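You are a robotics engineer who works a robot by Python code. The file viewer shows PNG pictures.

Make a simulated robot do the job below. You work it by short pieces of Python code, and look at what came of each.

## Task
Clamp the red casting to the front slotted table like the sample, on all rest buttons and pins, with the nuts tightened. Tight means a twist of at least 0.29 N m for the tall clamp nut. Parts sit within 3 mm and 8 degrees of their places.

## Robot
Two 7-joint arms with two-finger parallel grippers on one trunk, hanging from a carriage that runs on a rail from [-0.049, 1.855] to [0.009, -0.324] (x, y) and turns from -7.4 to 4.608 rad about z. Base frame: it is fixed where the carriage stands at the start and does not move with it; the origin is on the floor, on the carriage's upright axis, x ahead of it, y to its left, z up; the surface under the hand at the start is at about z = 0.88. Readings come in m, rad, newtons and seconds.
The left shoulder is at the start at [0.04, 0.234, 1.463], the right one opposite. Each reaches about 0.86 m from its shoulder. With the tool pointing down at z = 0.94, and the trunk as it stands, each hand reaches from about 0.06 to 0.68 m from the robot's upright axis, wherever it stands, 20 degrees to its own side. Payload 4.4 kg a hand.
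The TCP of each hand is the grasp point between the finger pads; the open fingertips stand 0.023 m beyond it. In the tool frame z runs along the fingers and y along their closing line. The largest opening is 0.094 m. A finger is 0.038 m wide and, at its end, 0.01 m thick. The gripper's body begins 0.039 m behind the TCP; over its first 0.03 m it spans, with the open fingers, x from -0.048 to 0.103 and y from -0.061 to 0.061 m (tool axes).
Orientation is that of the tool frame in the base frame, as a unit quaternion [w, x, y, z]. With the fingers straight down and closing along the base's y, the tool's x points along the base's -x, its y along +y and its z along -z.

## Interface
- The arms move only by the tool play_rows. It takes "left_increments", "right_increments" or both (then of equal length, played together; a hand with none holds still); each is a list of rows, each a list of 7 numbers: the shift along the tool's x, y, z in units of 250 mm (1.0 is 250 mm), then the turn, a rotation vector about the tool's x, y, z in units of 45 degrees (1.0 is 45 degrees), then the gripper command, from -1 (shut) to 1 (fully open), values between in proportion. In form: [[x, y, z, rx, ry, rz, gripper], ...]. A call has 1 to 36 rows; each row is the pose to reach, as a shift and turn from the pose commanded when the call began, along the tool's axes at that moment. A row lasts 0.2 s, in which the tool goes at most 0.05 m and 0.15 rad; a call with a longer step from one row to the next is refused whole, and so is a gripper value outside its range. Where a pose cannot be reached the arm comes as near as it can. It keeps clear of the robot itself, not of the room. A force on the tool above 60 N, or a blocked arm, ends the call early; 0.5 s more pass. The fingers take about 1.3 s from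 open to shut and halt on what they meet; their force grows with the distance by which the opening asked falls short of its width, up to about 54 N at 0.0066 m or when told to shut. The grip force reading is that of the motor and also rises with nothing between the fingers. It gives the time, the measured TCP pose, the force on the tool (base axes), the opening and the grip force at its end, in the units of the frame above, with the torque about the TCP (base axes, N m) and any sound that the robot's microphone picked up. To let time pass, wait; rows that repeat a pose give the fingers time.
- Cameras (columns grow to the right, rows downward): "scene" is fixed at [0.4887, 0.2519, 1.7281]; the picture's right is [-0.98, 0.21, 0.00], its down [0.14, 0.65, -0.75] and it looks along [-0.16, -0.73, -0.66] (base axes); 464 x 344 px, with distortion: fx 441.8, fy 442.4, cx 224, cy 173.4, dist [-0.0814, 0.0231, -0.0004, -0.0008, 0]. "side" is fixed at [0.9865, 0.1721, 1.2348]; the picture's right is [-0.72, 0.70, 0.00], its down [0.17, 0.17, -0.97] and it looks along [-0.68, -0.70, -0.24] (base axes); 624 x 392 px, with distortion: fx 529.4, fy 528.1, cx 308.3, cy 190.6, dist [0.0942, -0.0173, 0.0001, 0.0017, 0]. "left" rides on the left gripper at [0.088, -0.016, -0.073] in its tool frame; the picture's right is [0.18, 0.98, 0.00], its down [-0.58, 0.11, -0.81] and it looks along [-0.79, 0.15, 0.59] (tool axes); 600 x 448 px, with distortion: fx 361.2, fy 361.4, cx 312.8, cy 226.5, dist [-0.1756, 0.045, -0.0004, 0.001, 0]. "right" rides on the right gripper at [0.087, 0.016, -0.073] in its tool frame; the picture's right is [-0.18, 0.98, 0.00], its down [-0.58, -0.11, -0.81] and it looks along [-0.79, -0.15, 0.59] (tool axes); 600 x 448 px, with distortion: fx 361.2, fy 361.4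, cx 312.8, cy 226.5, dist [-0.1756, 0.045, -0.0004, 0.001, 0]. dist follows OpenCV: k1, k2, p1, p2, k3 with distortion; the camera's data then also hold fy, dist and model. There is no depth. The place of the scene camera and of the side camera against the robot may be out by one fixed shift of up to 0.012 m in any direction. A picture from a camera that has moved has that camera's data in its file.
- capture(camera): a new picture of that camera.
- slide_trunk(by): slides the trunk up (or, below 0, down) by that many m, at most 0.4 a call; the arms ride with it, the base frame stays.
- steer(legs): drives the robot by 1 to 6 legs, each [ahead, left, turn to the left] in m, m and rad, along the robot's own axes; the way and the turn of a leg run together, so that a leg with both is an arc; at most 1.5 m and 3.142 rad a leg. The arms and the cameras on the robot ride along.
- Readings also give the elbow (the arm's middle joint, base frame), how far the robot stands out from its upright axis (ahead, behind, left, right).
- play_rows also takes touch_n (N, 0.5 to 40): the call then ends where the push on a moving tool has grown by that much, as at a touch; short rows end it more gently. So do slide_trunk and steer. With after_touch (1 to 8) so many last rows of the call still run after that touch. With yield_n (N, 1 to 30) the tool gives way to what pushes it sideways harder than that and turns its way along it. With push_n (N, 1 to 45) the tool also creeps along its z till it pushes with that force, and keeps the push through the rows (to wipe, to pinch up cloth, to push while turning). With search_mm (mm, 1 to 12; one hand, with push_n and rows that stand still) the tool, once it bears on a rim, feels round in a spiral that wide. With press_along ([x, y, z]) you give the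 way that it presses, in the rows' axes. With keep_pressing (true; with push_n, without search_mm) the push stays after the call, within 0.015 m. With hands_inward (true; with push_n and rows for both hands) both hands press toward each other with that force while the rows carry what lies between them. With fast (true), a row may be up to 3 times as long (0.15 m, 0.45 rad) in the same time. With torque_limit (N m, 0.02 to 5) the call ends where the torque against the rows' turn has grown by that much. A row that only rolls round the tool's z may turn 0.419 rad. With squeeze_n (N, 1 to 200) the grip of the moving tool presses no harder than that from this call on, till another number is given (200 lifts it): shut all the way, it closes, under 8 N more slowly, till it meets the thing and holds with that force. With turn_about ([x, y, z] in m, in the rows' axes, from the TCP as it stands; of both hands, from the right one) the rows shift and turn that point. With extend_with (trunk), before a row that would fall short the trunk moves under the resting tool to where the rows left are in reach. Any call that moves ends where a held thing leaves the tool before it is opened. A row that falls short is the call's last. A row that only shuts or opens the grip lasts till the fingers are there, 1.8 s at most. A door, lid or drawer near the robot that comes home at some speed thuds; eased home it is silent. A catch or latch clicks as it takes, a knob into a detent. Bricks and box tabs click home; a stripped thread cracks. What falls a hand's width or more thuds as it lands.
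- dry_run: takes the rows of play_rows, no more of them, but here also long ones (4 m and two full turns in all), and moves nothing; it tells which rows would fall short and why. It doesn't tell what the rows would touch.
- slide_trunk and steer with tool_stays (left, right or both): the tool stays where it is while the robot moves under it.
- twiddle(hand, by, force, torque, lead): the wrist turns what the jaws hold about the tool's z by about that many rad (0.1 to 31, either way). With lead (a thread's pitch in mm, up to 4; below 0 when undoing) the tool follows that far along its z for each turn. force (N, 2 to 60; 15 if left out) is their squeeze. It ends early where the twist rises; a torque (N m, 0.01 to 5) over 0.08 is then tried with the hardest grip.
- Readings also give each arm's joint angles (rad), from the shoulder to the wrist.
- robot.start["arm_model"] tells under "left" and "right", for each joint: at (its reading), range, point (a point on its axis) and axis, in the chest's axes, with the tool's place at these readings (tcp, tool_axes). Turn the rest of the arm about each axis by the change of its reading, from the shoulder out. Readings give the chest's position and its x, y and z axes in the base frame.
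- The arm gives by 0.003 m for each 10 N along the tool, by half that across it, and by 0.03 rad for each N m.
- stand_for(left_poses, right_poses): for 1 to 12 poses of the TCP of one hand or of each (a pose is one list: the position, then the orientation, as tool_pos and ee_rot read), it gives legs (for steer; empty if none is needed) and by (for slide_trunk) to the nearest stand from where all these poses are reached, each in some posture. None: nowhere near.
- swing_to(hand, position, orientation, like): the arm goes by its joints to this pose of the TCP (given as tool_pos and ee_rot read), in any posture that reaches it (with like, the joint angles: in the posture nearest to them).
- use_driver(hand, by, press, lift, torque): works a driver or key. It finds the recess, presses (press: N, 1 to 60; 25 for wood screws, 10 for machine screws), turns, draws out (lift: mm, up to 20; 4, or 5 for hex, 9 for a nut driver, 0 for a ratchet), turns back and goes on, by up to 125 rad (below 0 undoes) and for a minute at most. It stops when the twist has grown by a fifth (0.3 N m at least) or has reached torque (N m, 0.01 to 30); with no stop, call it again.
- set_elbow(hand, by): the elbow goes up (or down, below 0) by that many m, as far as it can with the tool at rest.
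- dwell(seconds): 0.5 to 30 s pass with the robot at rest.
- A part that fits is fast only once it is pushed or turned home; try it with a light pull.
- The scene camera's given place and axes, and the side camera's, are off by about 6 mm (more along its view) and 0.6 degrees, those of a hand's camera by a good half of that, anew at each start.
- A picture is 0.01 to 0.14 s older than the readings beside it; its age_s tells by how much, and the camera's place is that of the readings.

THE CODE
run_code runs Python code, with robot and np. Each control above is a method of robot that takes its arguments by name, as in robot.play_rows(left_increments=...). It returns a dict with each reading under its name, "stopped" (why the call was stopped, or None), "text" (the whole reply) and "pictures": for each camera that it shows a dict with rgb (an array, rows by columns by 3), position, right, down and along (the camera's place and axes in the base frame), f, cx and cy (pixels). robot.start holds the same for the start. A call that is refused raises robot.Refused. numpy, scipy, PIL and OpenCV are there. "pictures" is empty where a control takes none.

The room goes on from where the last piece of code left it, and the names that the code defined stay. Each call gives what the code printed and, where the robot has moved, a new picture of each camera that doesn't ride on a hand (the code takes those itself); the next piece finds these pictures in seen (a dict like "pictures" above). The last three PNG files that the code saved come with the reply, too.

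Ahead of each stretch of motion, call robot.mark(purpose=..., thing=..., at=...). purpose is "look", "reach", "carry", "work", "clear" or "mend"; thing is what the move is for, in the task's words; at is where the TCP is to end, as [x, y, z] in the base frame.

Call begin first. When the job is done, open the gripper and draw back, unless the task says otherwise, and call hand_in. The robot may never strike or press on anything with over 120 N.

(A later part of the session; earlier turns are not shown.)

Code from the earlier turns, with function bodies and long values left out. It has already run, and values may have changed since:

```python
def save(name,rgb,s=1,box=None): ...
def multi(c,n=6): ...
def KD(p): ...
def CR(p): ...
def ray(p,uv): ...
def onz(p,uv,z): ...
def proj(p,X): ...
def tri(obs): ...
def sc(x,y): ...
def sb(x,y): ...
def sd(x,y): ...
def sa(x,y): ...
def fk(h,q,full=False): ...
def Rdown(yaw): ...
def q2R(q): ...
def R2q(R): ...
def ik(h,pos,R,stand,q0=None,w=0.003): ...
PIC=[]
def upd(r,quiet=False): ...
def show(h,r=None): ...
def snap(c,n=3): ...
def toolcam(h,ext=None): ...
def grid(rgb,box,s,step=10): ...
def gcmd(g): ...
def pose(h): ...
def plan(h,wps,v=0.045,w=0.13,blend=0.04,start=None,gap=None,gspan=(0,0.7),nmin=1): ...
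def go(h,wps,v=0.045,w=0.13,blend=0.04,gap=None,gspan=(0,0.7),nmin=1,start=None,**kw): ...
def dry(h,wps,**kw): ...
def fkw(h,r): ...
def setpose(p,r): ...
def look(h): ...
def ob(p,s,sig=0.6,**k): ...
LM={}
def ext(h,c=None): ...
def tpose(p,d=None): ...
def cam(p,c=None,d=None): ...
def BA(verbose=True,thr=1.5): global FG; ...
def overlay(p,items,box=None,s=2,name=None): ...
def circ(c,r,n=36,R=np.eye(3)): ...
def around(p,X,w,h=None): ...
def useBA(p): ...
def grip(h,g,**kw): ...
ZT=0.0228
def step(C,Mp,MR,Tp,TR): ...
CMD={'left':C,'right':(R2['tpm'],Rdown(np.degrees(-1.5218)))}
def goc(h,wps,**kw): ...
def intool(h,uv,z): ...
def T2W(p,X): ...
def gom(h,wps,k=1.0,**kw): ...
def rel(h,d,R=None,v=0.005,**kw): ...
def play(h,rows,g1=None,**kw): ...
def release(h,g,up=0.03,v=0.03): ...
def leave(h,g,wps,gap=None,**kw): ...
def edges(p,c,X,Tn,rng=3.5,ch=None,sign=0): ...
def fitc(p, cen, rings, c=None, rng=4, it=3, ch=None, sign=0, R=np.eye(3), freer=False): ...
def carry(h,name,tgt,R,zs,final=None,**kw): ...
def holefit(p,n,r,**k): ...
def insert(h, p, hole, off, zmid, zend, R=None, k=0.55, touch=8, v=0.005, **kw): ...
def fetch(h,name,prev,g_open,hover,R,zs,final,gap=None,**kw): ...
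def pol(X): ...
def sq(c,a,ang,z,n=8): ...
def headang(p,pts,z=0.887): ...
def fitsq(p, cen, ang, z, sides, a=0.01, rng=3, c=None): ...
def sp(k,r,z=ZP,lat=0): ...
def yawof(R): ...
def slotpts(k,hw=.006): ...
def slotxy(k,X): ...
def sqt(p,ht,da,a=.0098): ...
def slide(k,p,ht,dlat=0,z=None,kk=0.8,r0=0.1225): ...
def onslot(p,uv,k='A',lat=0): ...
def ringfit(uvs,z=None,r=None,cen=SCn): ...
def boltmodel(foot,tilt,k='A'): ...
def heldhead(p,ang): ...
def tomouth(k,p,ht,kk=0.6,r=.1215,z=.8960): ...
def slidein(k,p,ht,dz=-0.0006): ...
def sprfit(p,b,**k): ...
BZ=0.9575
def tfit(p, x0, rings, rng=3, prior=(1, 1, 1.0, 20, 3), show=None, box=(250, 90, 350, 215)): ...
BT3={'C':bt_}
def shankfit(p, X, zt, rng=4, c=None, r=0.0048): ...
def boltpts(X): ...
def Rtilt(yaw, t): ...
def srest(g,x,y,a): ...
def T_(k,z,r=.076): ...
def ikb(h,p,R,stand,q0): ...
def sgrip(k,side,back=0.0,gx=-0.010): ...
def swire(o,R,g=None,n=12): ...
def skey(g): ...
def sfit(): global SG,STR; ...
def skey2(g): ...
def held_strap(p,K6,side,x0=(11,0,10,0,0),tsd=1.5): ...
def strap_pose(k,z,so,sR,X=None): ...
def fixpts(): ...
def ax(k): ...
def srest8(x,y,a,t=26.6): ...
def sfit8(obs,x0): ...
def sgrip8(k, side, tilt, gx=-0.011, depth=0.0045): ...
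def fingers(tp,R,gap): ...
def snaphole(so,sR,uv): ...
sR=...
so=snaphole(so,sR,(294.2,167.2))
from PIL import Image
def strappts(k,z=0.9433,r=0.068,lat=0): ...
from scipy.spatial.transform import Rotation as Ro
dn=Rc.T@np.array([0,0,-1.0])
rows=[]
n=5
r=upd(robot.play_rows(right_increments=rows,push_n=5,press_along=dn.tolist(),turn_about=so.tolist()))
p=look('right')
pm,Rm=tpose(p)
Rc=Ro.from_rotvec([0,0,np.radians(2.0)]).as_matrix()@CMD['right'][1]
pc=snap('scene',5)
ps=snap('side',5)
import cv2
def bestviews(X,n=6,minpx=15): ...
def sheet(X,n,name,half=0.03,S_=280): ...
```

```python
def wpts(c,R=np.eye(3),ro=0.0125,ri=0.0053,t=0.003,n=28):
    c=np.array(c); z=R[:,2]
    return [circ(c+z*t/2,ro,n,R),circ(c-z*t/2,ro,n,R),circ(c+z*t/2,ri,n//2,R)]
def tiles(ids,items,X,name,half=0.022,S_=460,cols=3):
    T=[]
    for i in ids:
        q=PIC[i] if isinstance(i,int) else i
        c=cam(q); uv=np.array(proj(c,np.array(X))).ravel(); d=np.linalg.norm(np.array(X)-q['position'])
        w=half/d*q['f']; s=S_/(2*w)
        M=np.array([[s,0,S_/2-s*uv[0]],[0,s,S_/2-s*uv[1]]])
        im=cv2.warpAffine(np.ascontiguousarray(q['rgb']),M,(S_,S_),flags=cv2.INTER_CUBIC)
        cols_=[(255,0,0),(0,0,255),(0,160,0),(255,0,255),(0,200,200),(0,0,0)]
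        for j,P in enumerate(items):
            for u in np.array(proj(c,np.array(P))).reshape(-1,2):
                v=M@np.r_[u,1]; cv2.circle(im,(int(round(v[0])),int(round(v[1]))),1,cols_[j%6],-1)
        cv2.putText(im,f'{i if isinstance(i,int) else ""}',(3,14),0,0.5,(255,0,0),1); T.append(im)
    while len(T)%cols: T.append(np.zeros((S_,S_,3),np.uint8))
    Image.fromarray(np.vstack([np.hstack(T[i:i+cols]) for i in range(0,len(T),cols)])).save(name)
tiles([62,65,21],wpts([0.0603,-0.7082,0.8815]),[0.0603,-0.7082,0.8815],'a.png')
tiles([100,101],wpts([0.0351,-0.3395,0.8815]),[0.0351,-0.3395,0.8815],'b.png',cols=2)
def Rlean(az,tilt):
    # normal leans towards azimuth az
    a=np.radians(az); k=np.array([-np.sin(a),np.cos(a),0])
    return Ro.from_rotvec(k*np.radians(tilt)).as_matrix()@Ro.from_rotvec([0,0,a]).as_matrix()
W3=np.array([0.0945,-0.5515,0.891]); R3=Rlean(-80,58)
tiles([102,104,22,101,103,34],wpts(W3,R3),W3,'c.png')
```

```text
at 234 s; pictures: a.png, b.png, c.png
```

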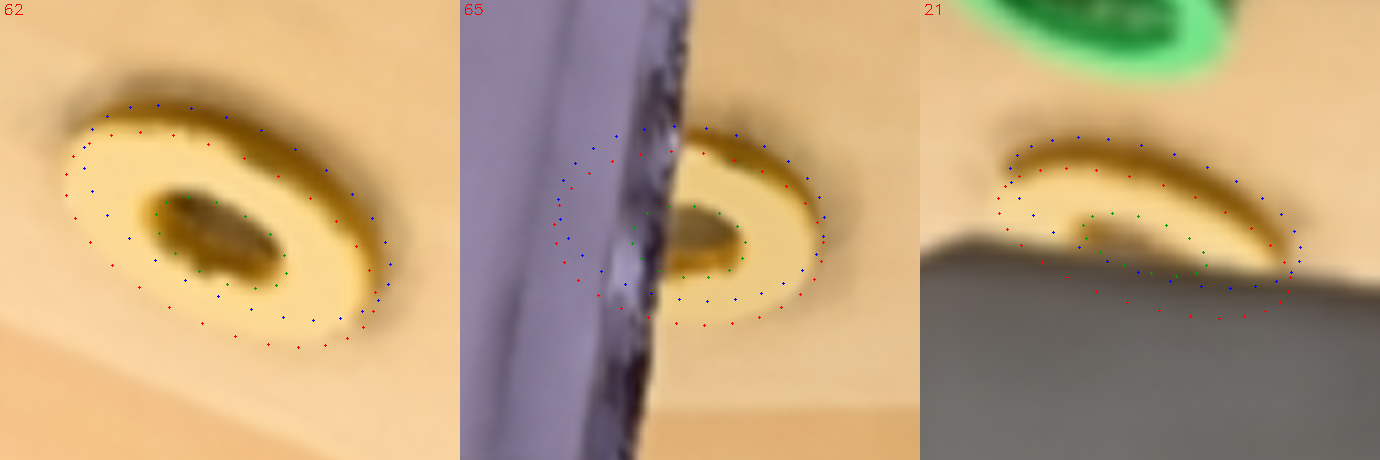

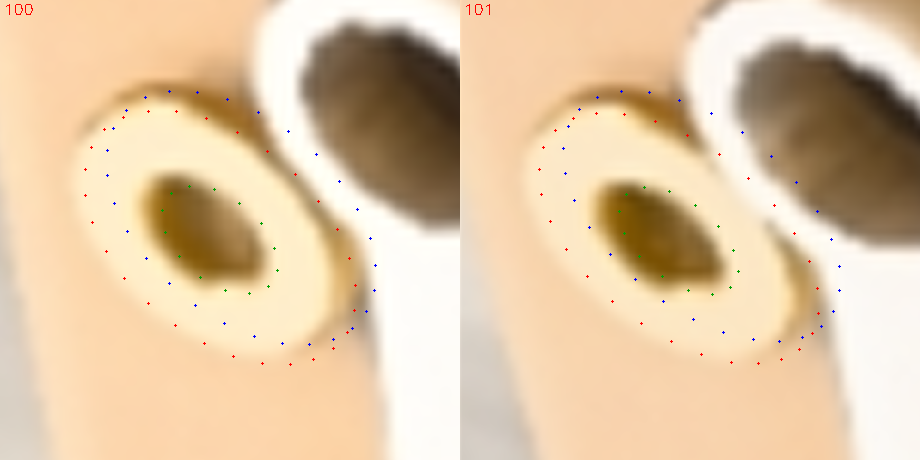

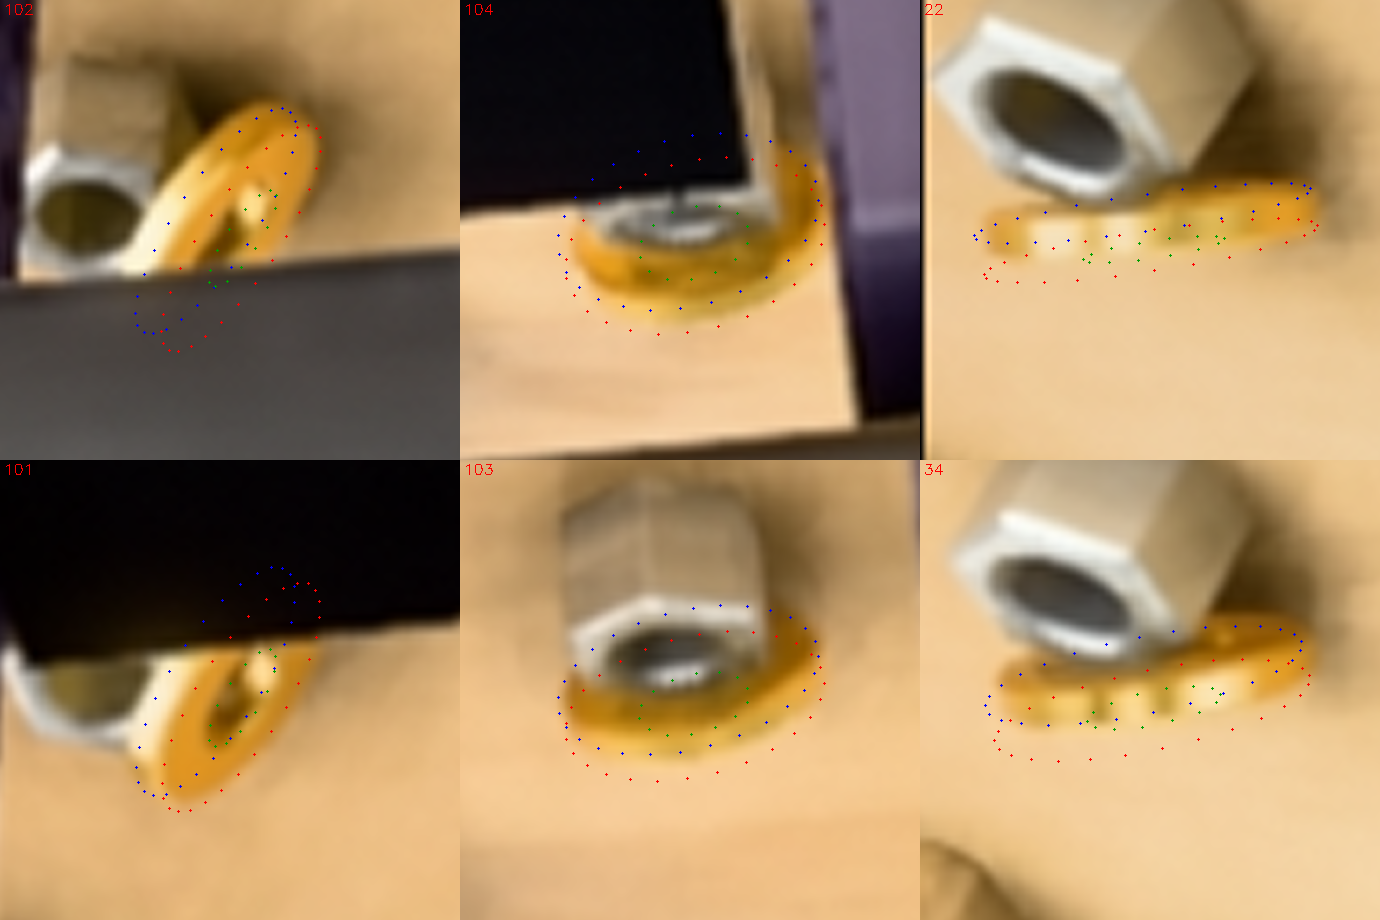

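```python
c0,R0=CMD['right']
robot.mark(purpose='clear',thing='strap clamp',at=[0.2605,-0.3954,1.0])
grip('right',0.038)
W2=np.array([0.0345,-0.3390,0.8815])
hov=np.array([W2[0],W2[1]+0.009,0.935])
robot.mark(purpose='reach',thing='washer',at=[W2[0],W2[1]+0.009,0.9035])
goc('right',[(np.array([c0[0],c0[1]+0.004,1.0]),R0),(np.array([hov[0]+0.02,hov[1],0.995]),Rdown(90)),(hov,Rdown(90))],blend=0.03,gap=0.035)
p=look('right')
overlay(p,wpts(W2,ro=0.01225),(150,60,450,300),4,'a.png')
ps=snap('side',5)
overlay(ps,[strappts('B'),strappts('A')],(280,200,410,270),10,'b.png')
```

```text
t=235.5 stop=None right pos=[0.2608, -0.3956, 0.9481] yaw=92.8 z=[ 0.015 -0.223 -0.975] F=[0.2, -0.3, -0.4] T=[0.0, 0.0, -0.02] gap=0.0376 gf=0.0 q=[0.852, -0.14, -1.932, 1.466, 0.689, -1.468, -0.836] chest=[0.0064, -0.2096, 1.4566]
    err [ 0.0003 -0.0002  0.0011] [ 0.001 -0.004 -0.002]
t=237.8 stop=None right pos=[0.0348, -0.3303, 0.9342] yaw=90.1 z=[-0.003 -0.    -1.   ] F=[-0.2, -0.2, 0.1] T=[-0.01, 0.0, 0.01] gap=0.0353 gf=0.0 q=[0.7, 0.293, -2.107, 2.046, 0.461, -1.443, -0.569] chest=[0.0065, -0.2096, 1.4566]
    err [ 0.0003 -0.0003 -0.0008] [-0.     0.003  0.001]
pic 118 [ 0.0338 -0.3301  0.9345]
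at 238 s; pictures: scene, side, a.png, b.png
```

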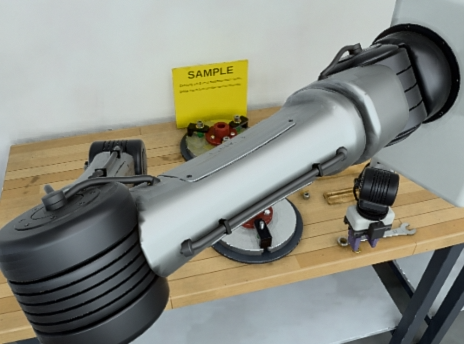

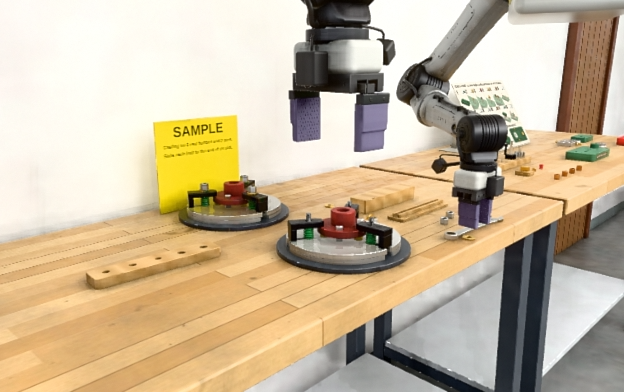

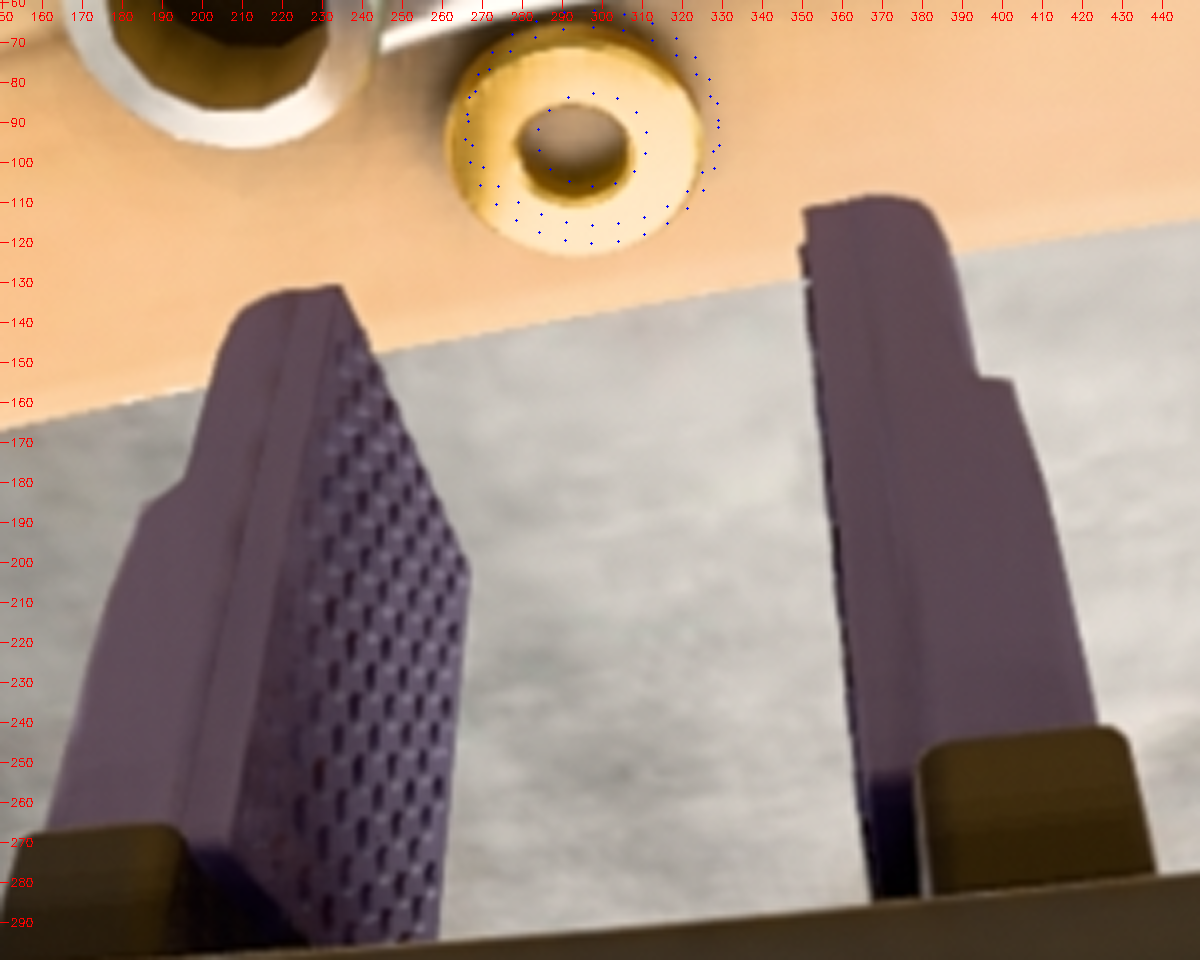

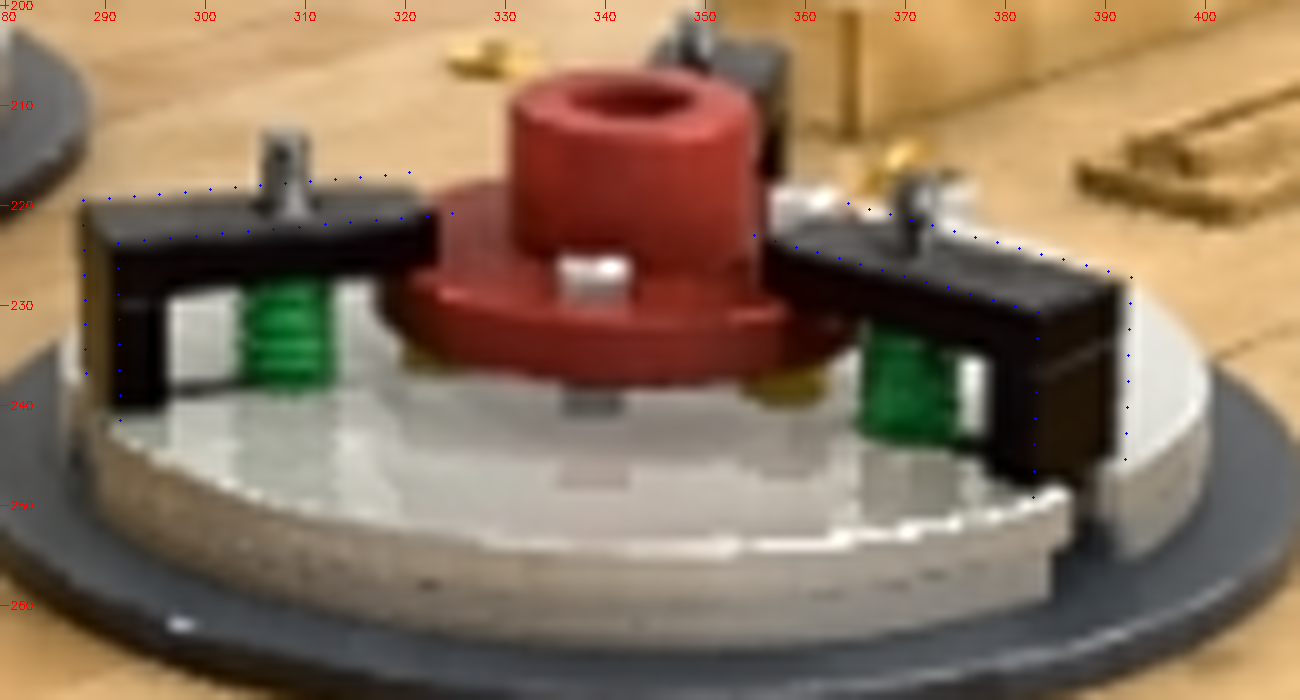

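```python
c=cam(p)
print(onz(c,(293,97.4),0.883),[np.round(onz(c,uv,0.883),4) for uv in [(261,96),(324.5,94),(293,123),(278.8,96),(307,97)]])
print('ring',[np.round(onz(c,uv,0.893),4) for uv in [(210,96),(244,70),(168,65)]],'handle',[np.round(onz(c,uv,0.888),4) for uv in [(246,72),(295,61)]])
res=fitc(p,onz(c,(293,97.4),0.883),[(0,0.0054,0,360),(0,0.01225,0,180)],rng=2,freer=True); print(res)
def fingers(pos,R,gap,zt=ZT,th=0.010):
    P=[]
    for s in (-1,1):
        for x in np.linspace(-0.019,0.019,9):
            for y in (gap/2,gap/2+th): P.append(np.array(pos)+R@np.array([x,s*y,zt]))
    return np.array(P)
W2=np.array(onz(c,(293,97.4),0.883))
overlay(p,wpts(W2-[0,0,0.0015],ro=0.01225)+[fingers([W2[0],W2[1]+0.008,0.9035],Rdown(90),0.035),fingers([W2[0],W2[1]+0.008,0.9035+0.012],Rdown(90),0.035)],(130,0,430,200),4,'a.png')
```

```text
[ 0.0365 -0.3382  0.883 ] [array([ 0.0485, -0.3414,  0.883 ]), array([ 0.0243, -0.3374,  0.883 ]), array([ 0.0393, -0.3261,  0.883 ]), array([ 0.0418, -0.3399,  0.883 ]), array([ 0.0312, -0.3373,  0.883 ])]
ring [array([ 0.0636, -0.3517,  0.893 ]), array([ 0.0483, -0.3588,  0.893 ]), array([ 0.0729, -0.3668,  0.893 ])] handle [array([ 0.0494, -0.3553,  0.888 ]), array([ 0.0316, -0.3558,  0.888 ])]
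   fit [ 0.0366 -0.3383  0.883 ] dr 0.09 rms 0.27 uv [292.8  97.3]
[ 0.0366 -0.3383  0.883 ]
at 238 s; pictures: a.png
```

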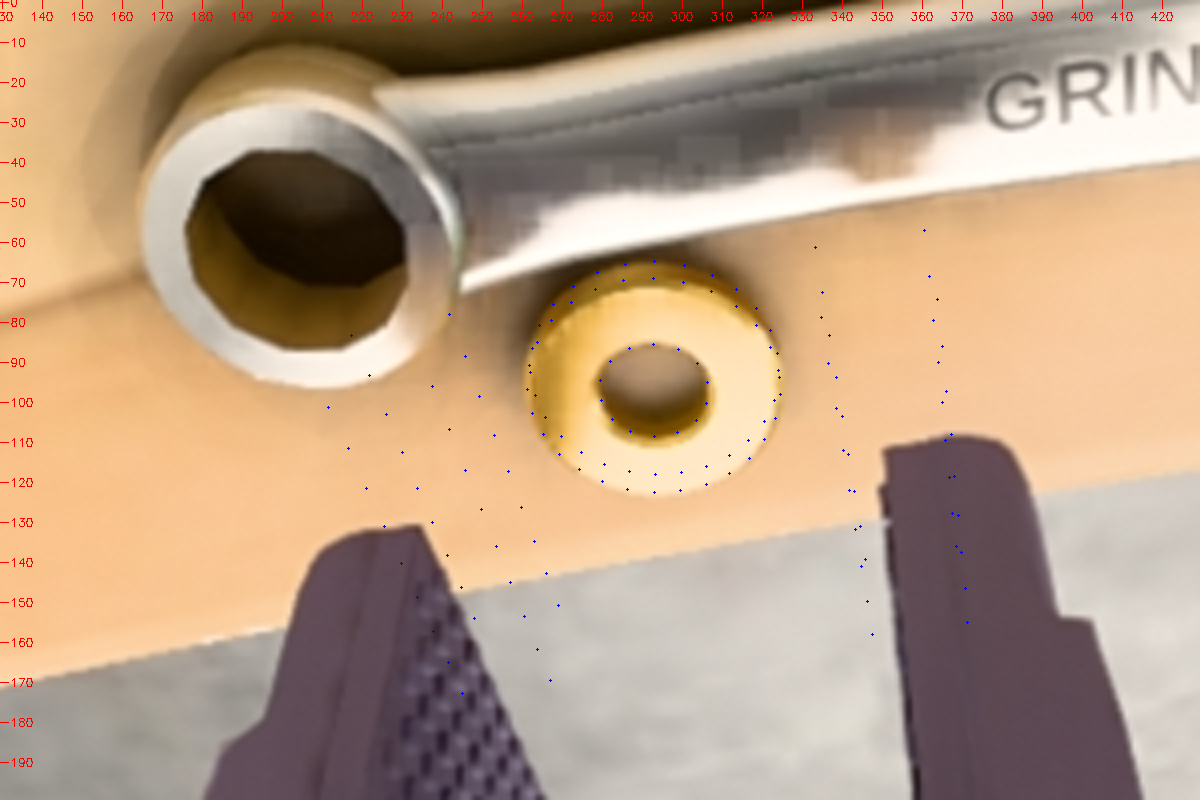

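```python
W2=np.array([0.0366,-0.3383,0.8815])
tg=np.array([W2[0],W2[1]+0.009,0.9030])
robot.mark(purpose='reach',thing='washer',at=tg.tolist())
goc('right',[(tg+[0,0,0.02],None),(tg+[0,0,0.004],None),(tg,None)],v=0.005,blend=0.002,touch_n=4)
p=look('right')
overlay(p,wpts(W2,ro=0.01235,ri=0.0055),(200,90,400,240),6,'a.png')
```

```text
t=240.0 stop=None right pos=[0.0364, -0.3303, 0.9038] yaw=90.1 z=[-0.003 -0.    -1.   ] F=[0.9, 0.9, 0.9] T=[-0.01, -0.03, 0.05] gap=0.0353 gf=0.0 q=[0.67, 0.281, -2.117, 1.943, 0.442, -1.368, -0.595] chest=[0.0064, -0.2095, 1.4566]
    err [-0.0002 -0.001   0.0008] [-0.     0.003  0.001]
pic 120 [ 0.0355 -0.3306  0.9031]
at 240 s; pictures: scene, side, a.png
```

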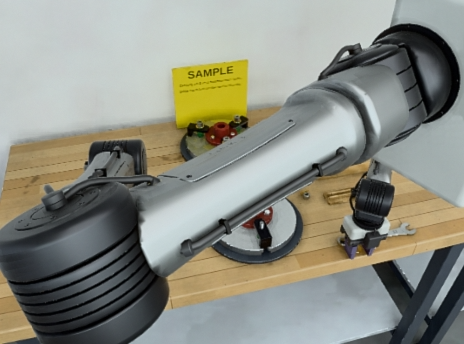

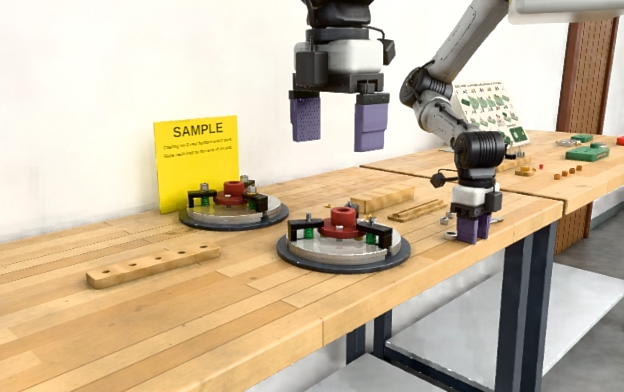

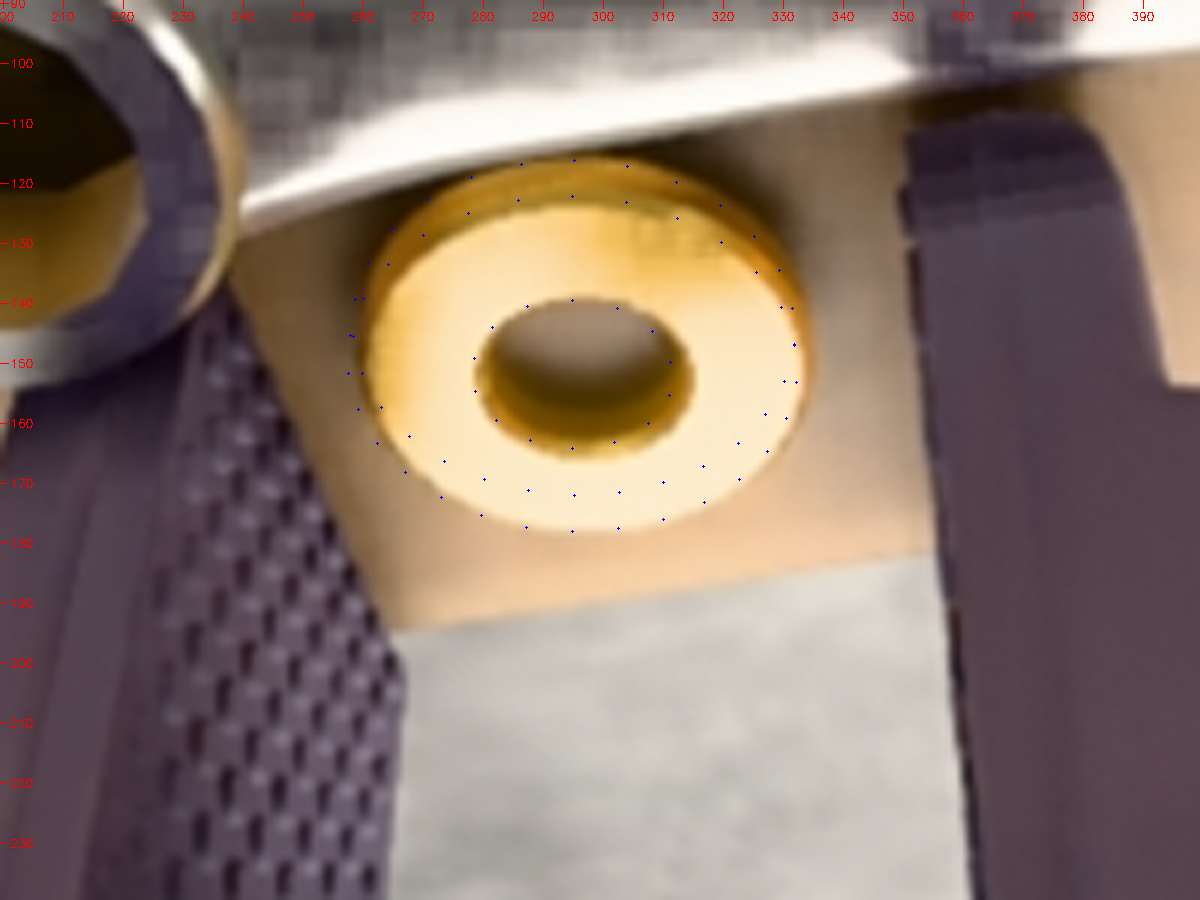

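```python
grip('right',0.0,squeeze_n=25)
p=look('right')
overlay(p,wpts(W2,ro=0.01235,ri=0.0055),(200,90,400,240),6,'a.png')
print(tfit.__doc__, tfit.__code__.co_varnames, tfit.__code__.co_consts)
```

```text
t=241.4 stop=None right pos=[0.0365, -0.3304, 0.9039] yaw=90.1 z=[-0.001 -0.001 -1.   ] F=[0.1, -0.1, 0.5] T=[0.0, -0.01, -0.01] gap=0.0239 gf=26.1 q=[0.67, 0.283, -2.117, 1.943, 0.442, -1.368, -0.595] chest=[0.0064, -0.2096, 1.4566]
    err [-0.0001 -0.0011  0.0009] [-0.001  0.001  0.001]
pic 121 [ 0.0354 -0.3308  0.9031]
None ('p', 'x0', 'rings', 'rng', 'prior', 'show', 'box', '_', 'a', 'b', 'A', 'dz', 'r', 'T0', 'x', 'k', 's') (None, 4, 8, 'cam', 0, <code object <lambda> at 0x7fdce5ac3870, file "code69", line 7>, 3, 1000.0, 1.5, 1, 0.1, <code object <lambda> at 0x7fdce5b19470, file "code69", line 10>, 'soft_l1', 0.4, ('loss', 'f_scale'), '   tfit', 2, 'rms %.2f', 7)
at 241 s; pictures: scene, side, a.png
```

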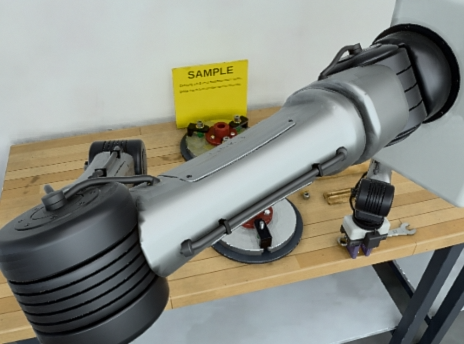

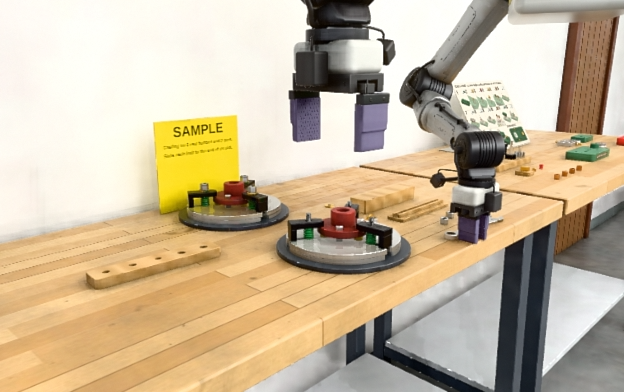

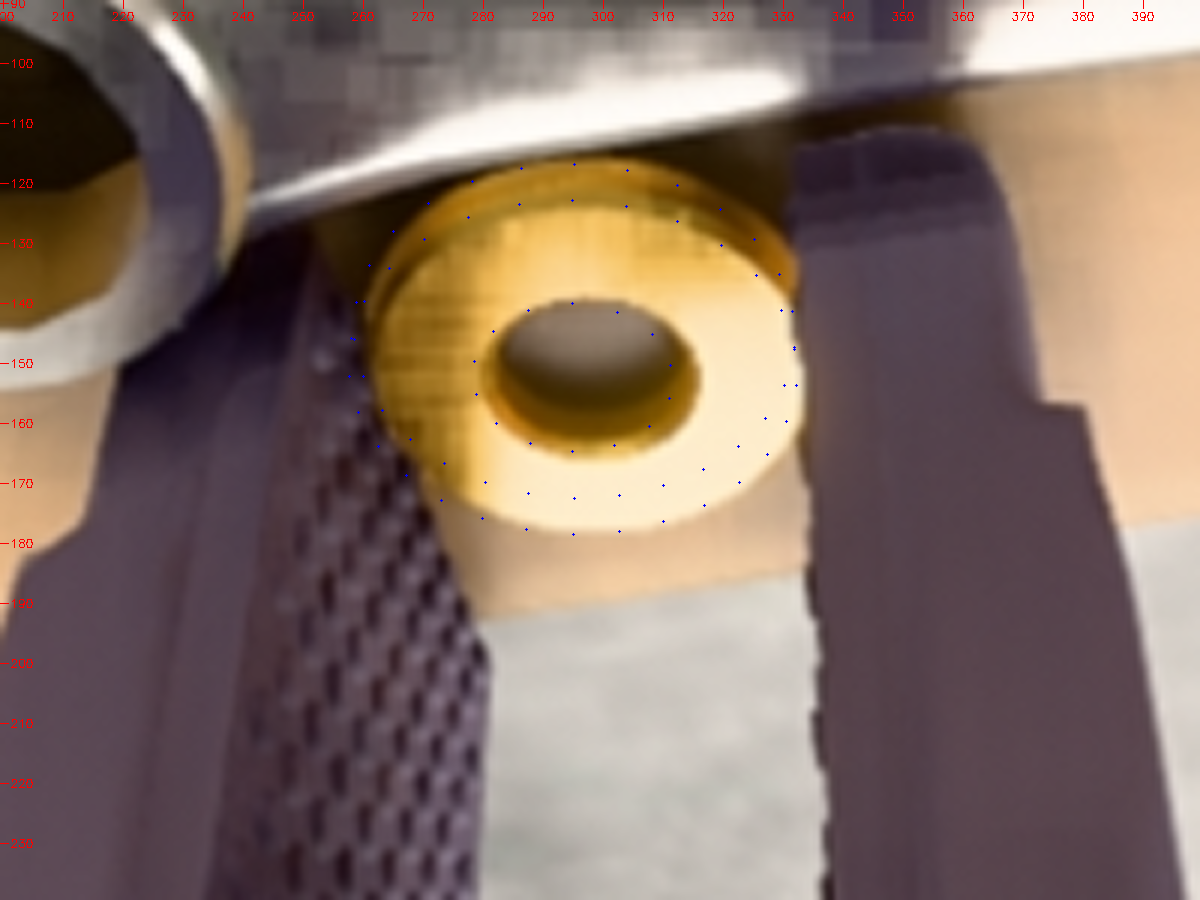

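```python
tc=toolcam('right',ext('right'))
for z in (0.0195,0.0205,0.0215): print(z,np.round(onz(tc,(298,152.5),z),4))
wo=np.array(onz(tc,(298,152.5),0.0203))
RB=Rdown(91)
bt=np.array([*BT3['B'][:2],BZ]); print(bt)
tg=bt+[0,0,0.023]-RB@wo
robot.mark(purpose='carry',thing='washer',at=(np.array([*bt[:2],0.9465])-RB@wo).tolist())
c0=CMD['right'][0]
goc('right',[(c0+[0,0,0.06],None),(np.array([0.12,-0.355,1.012]),None),(tg+[-0.015,0.004,0.008],RB),(tg,RB)],blend=0.025,v=0.04)
p=look('right')
overlay(p,[circ(bt,0.0042,16),circ(bt-[0,0,0.0142],0.0055,16),circ(T2W(p,wo),0.012,24),circ(T2W(p,wo),0.0055,16)],(220,40,380,190),7,'a.png')
```

```text
0.0195 [ 0.008  -0.      0.0195]
0.0205 [ 0.0071 -0.0003  0.0205]
0.0215 [ 0.0062 -0.0005  0.0215]
[ 0.261  -0.4087  0.9575]
t=243.9 stop=None right pos=[0.2613, -0.404, 1.0008] yaw=90.8 z=[ 0.    -0.003 -1.   ] F=[0.1, -0.6, -0.1] T=[0.03, 0.0, 0.0] gap=0.0239 gf=26.3 q=[0.909, -0.051, -1.789, 1.6, 0.897, -1.449, -0.899] chest=[0.0065, -0.2095, 1.4565]
    err [ 0.0006 -0.0025 -0.    ] [-0.003 -0.    -0.003]
pic 122 [ 0.2615 -0.4036  1.001 ]
at 244 s; pictures: scene, side, a.png
```

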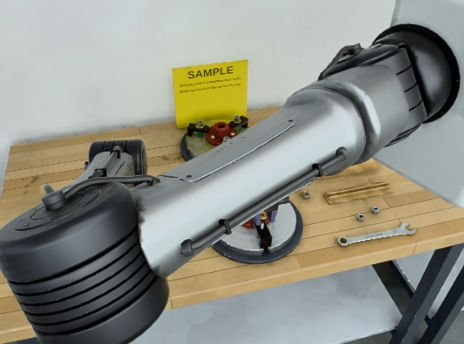

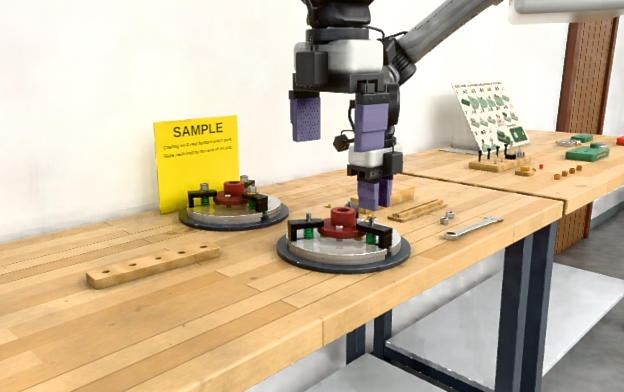

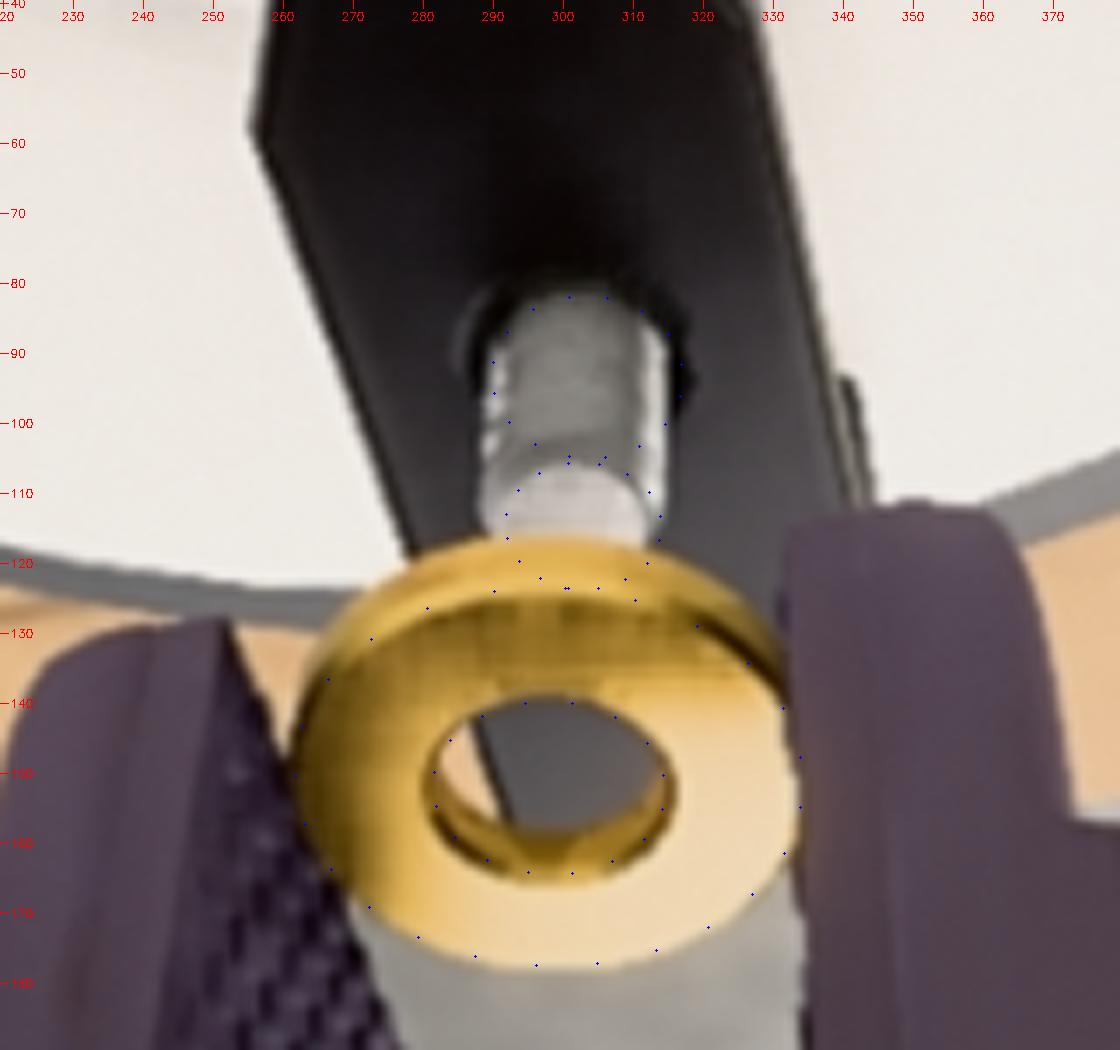

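```python
c=cam(p)
btB=np.array(onz(c,(301.2,114.8),BZ)); print(btB)
RB=CMD['right'][1]
tg=btB+[0,0,0.0055]-RB@wo
gom('right',[(tg+[0,0,0.006],None),(tg,None)],k=0.55,v=0.008,blend=0.002)
p=look('right')
print(T2W(p,wo)-btB)
overlay(p,[circ(btB,0.0042,16),circ(btB-[0,0,0.0142],0.0055,16),circ(T2W(p,wo),0.012,24),circ(T2W(p,wo),0.0058,16)],(220,60,380,190),7,'a.png')
```

```text
[ 0.2616 -0.4089  0.9575]
t=245.0 stop=None right pos=[0.2601, -0.4026, 0.9837] yaw=90.8 z=[ 0.001 -0.001 -1.   ] F=[0.2, 0.4, -0.2] T=[0.01, 0.02, 0.0] gap=0.0239 gf=26.6 q=[0.885, -0.058, -1.806, 1.559, 0.876, -1.415, -0.913] chest=[0.0064, -0.2096, 1.4564]
    err [-0.0007 -0.0021  0.0005] [-0.001 -0.001 -0.003]
pic 123 [ 0.2602 -0.4017  0.9832]
[-0.0011 -0.0001  0.0054]
at 245 s; pictures: scene, side, a.png
```

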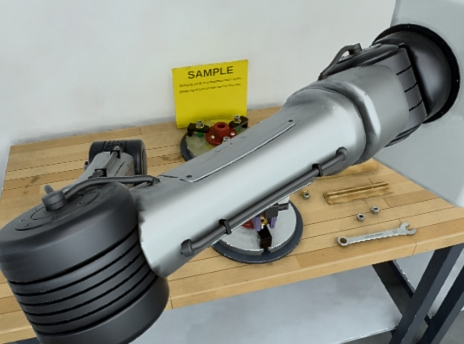

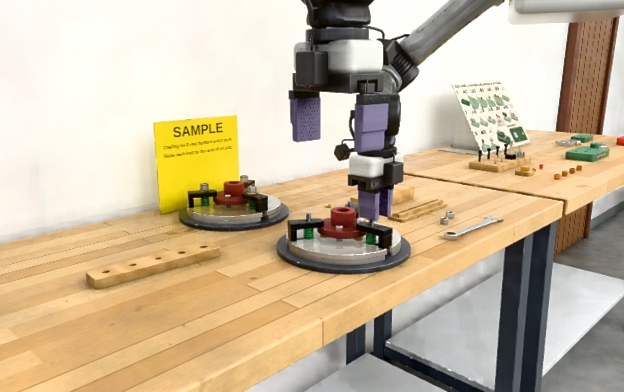

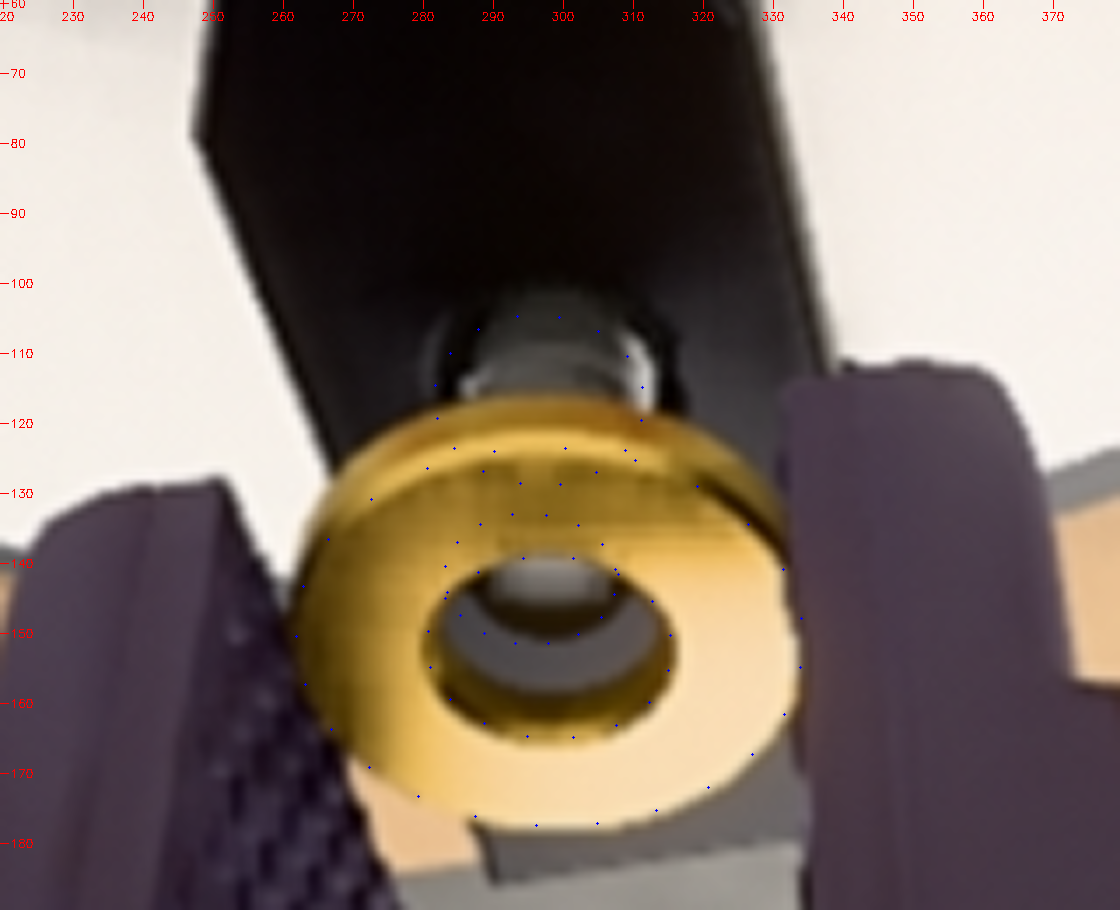

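```python
c0=CMD['right'][0].copy()
goc('right',[(c0+[0.0002,-0.0003,-0.007],None),(np.array([c0[0]+0.0002,c0[1]-0.0003,0.9660]),None)],v=0.004,blend=0.001,touch_n=3)
p=look('right')
print(T2W(p,wo))
overlay(p,[circ(btB,0.0042,16),circ(T2W(p,wo),0.012,24)],(220,80,380,210),7,'a.png')
```

```text
t=246.7 stop=None right pos=[0.2611, -0.4005, 0.9658] yaw=90.6 z=[ 0.003 -0.003 -1.   ] F=[-0.6, -0.2, 1.6] T=[0.01, 0.01, 0.03] gap=0.0239 gf=26.3 q=[0.862, -0.065, -1.82, 1.513, 0.859, -1.384, -0.929] chest=[0.0064, -0.2096, 1.4565]
    err [ 0.0001  0.0003 -0.0002] [-0.003 -0.003 -0.006]
pic 124 [ 0.2613 -0.4001  0.9658]
[ 0.2617 -0.4073  0.9455]
at 247 s; pictures: scene, side, a.png
```

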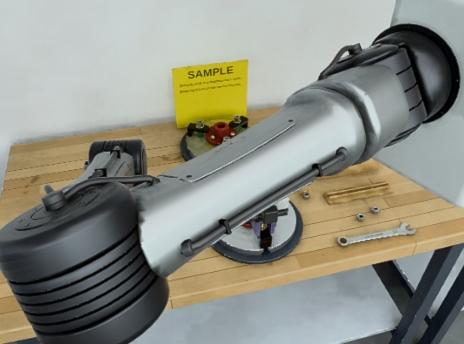

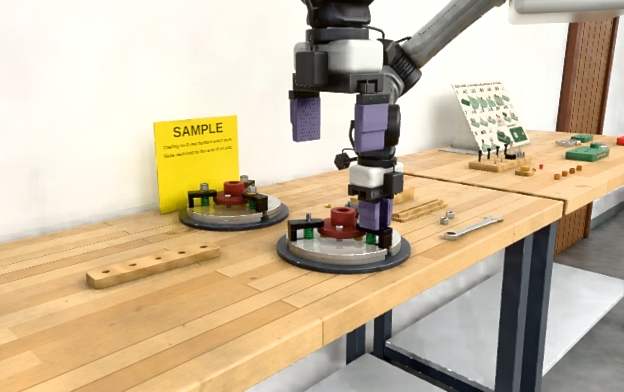

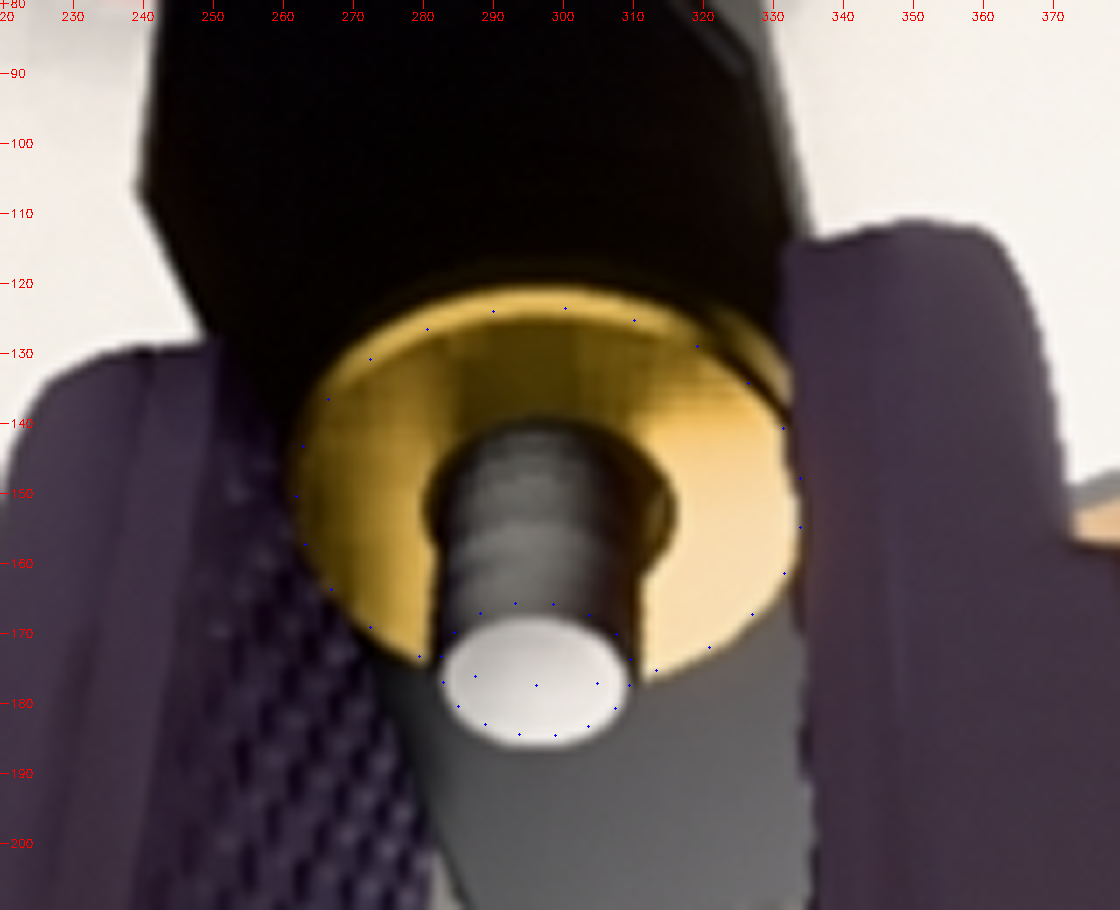

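```python
W1=np.array([0.0603,-0.7082,0.8815])
c0,R0=CMD['right']
RW=Rdown(0)
hov=np.array([W1[0]+0.003,W1[1],0.935])
wps=[(np.array([c0[0],c0[1],1.01]),R0),(np.array([hov[0]+0.012,hov[1]+0.015,1.0]),RW),(hov,RW)]
dry('right',wps+[(hov-[0,0,0.032],RW),(np.array([0.07,-0.70,1.0]),RW),(np.array([0.3265,-0.5097,1.0]),Rdown(-10)),(np.array([0.3265,-0.5097,0.966]),Rdown(-10))],start=CMD['right'])
robot.mark(purpose='clear',thing='washer',at=[c0[0],c0[1],1.01])
grip('right',0.034)
robot.mark(purpose='reach',thing='washer',at=[hov[0],hov[1],0.9033])
goc('right',wps,blend=0.025,gap=0.035)
p=look('right')
overlay(p,wpts(W1,ro=0.0122,ri=0.0057),(200,20,400,170),6,'a.png')
ps=snap('side',5)
overlay(ps,[],(280,200,410,270),10,'b.png')
```

```text
27 every row is in reach
t=247.7 stop=None right pos=[0.2608, -0.4003, 0.9655] yaw=91.0 z=[ 0.003  0.    -1.   ] F=[0.9, -0.1, 0.7] T=[0.02, 0.0, 0.01] gap=0.034 gf=0.1 q=[0.862, -0.063, -1.822, 1.513, 0.859, -1.382, -0.929] chest=[0.0064, -0.2096, 1.4564]
    err [-0.0002  0.0005 -0.0005] [ 0.    -0.003 -0.   ]
t=251.6 stop=None right pos=[0.0655, -0.7085, 0.9341] yaw=-0.0 z=[ 0.002  0.002 -1.   ] F=[0.0, -0.7, -0.8] T=[0.0, -0.02, -0.01] gap=0.0352 gf=0.0 q=[0.763, 0.578, -1.398, 1.471, 0.915, -1.234, -0.134] chest=[0.0064, -0.2095, 1.456]
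    err [ 0.0022 -0.0003 -0.0009] [ 0.002 -0.002 -0.   ]
pic 125 [ 0.0647 -0.7085  0.9331]
at 252 s; pictures: scene, side, a.png, b.png
```

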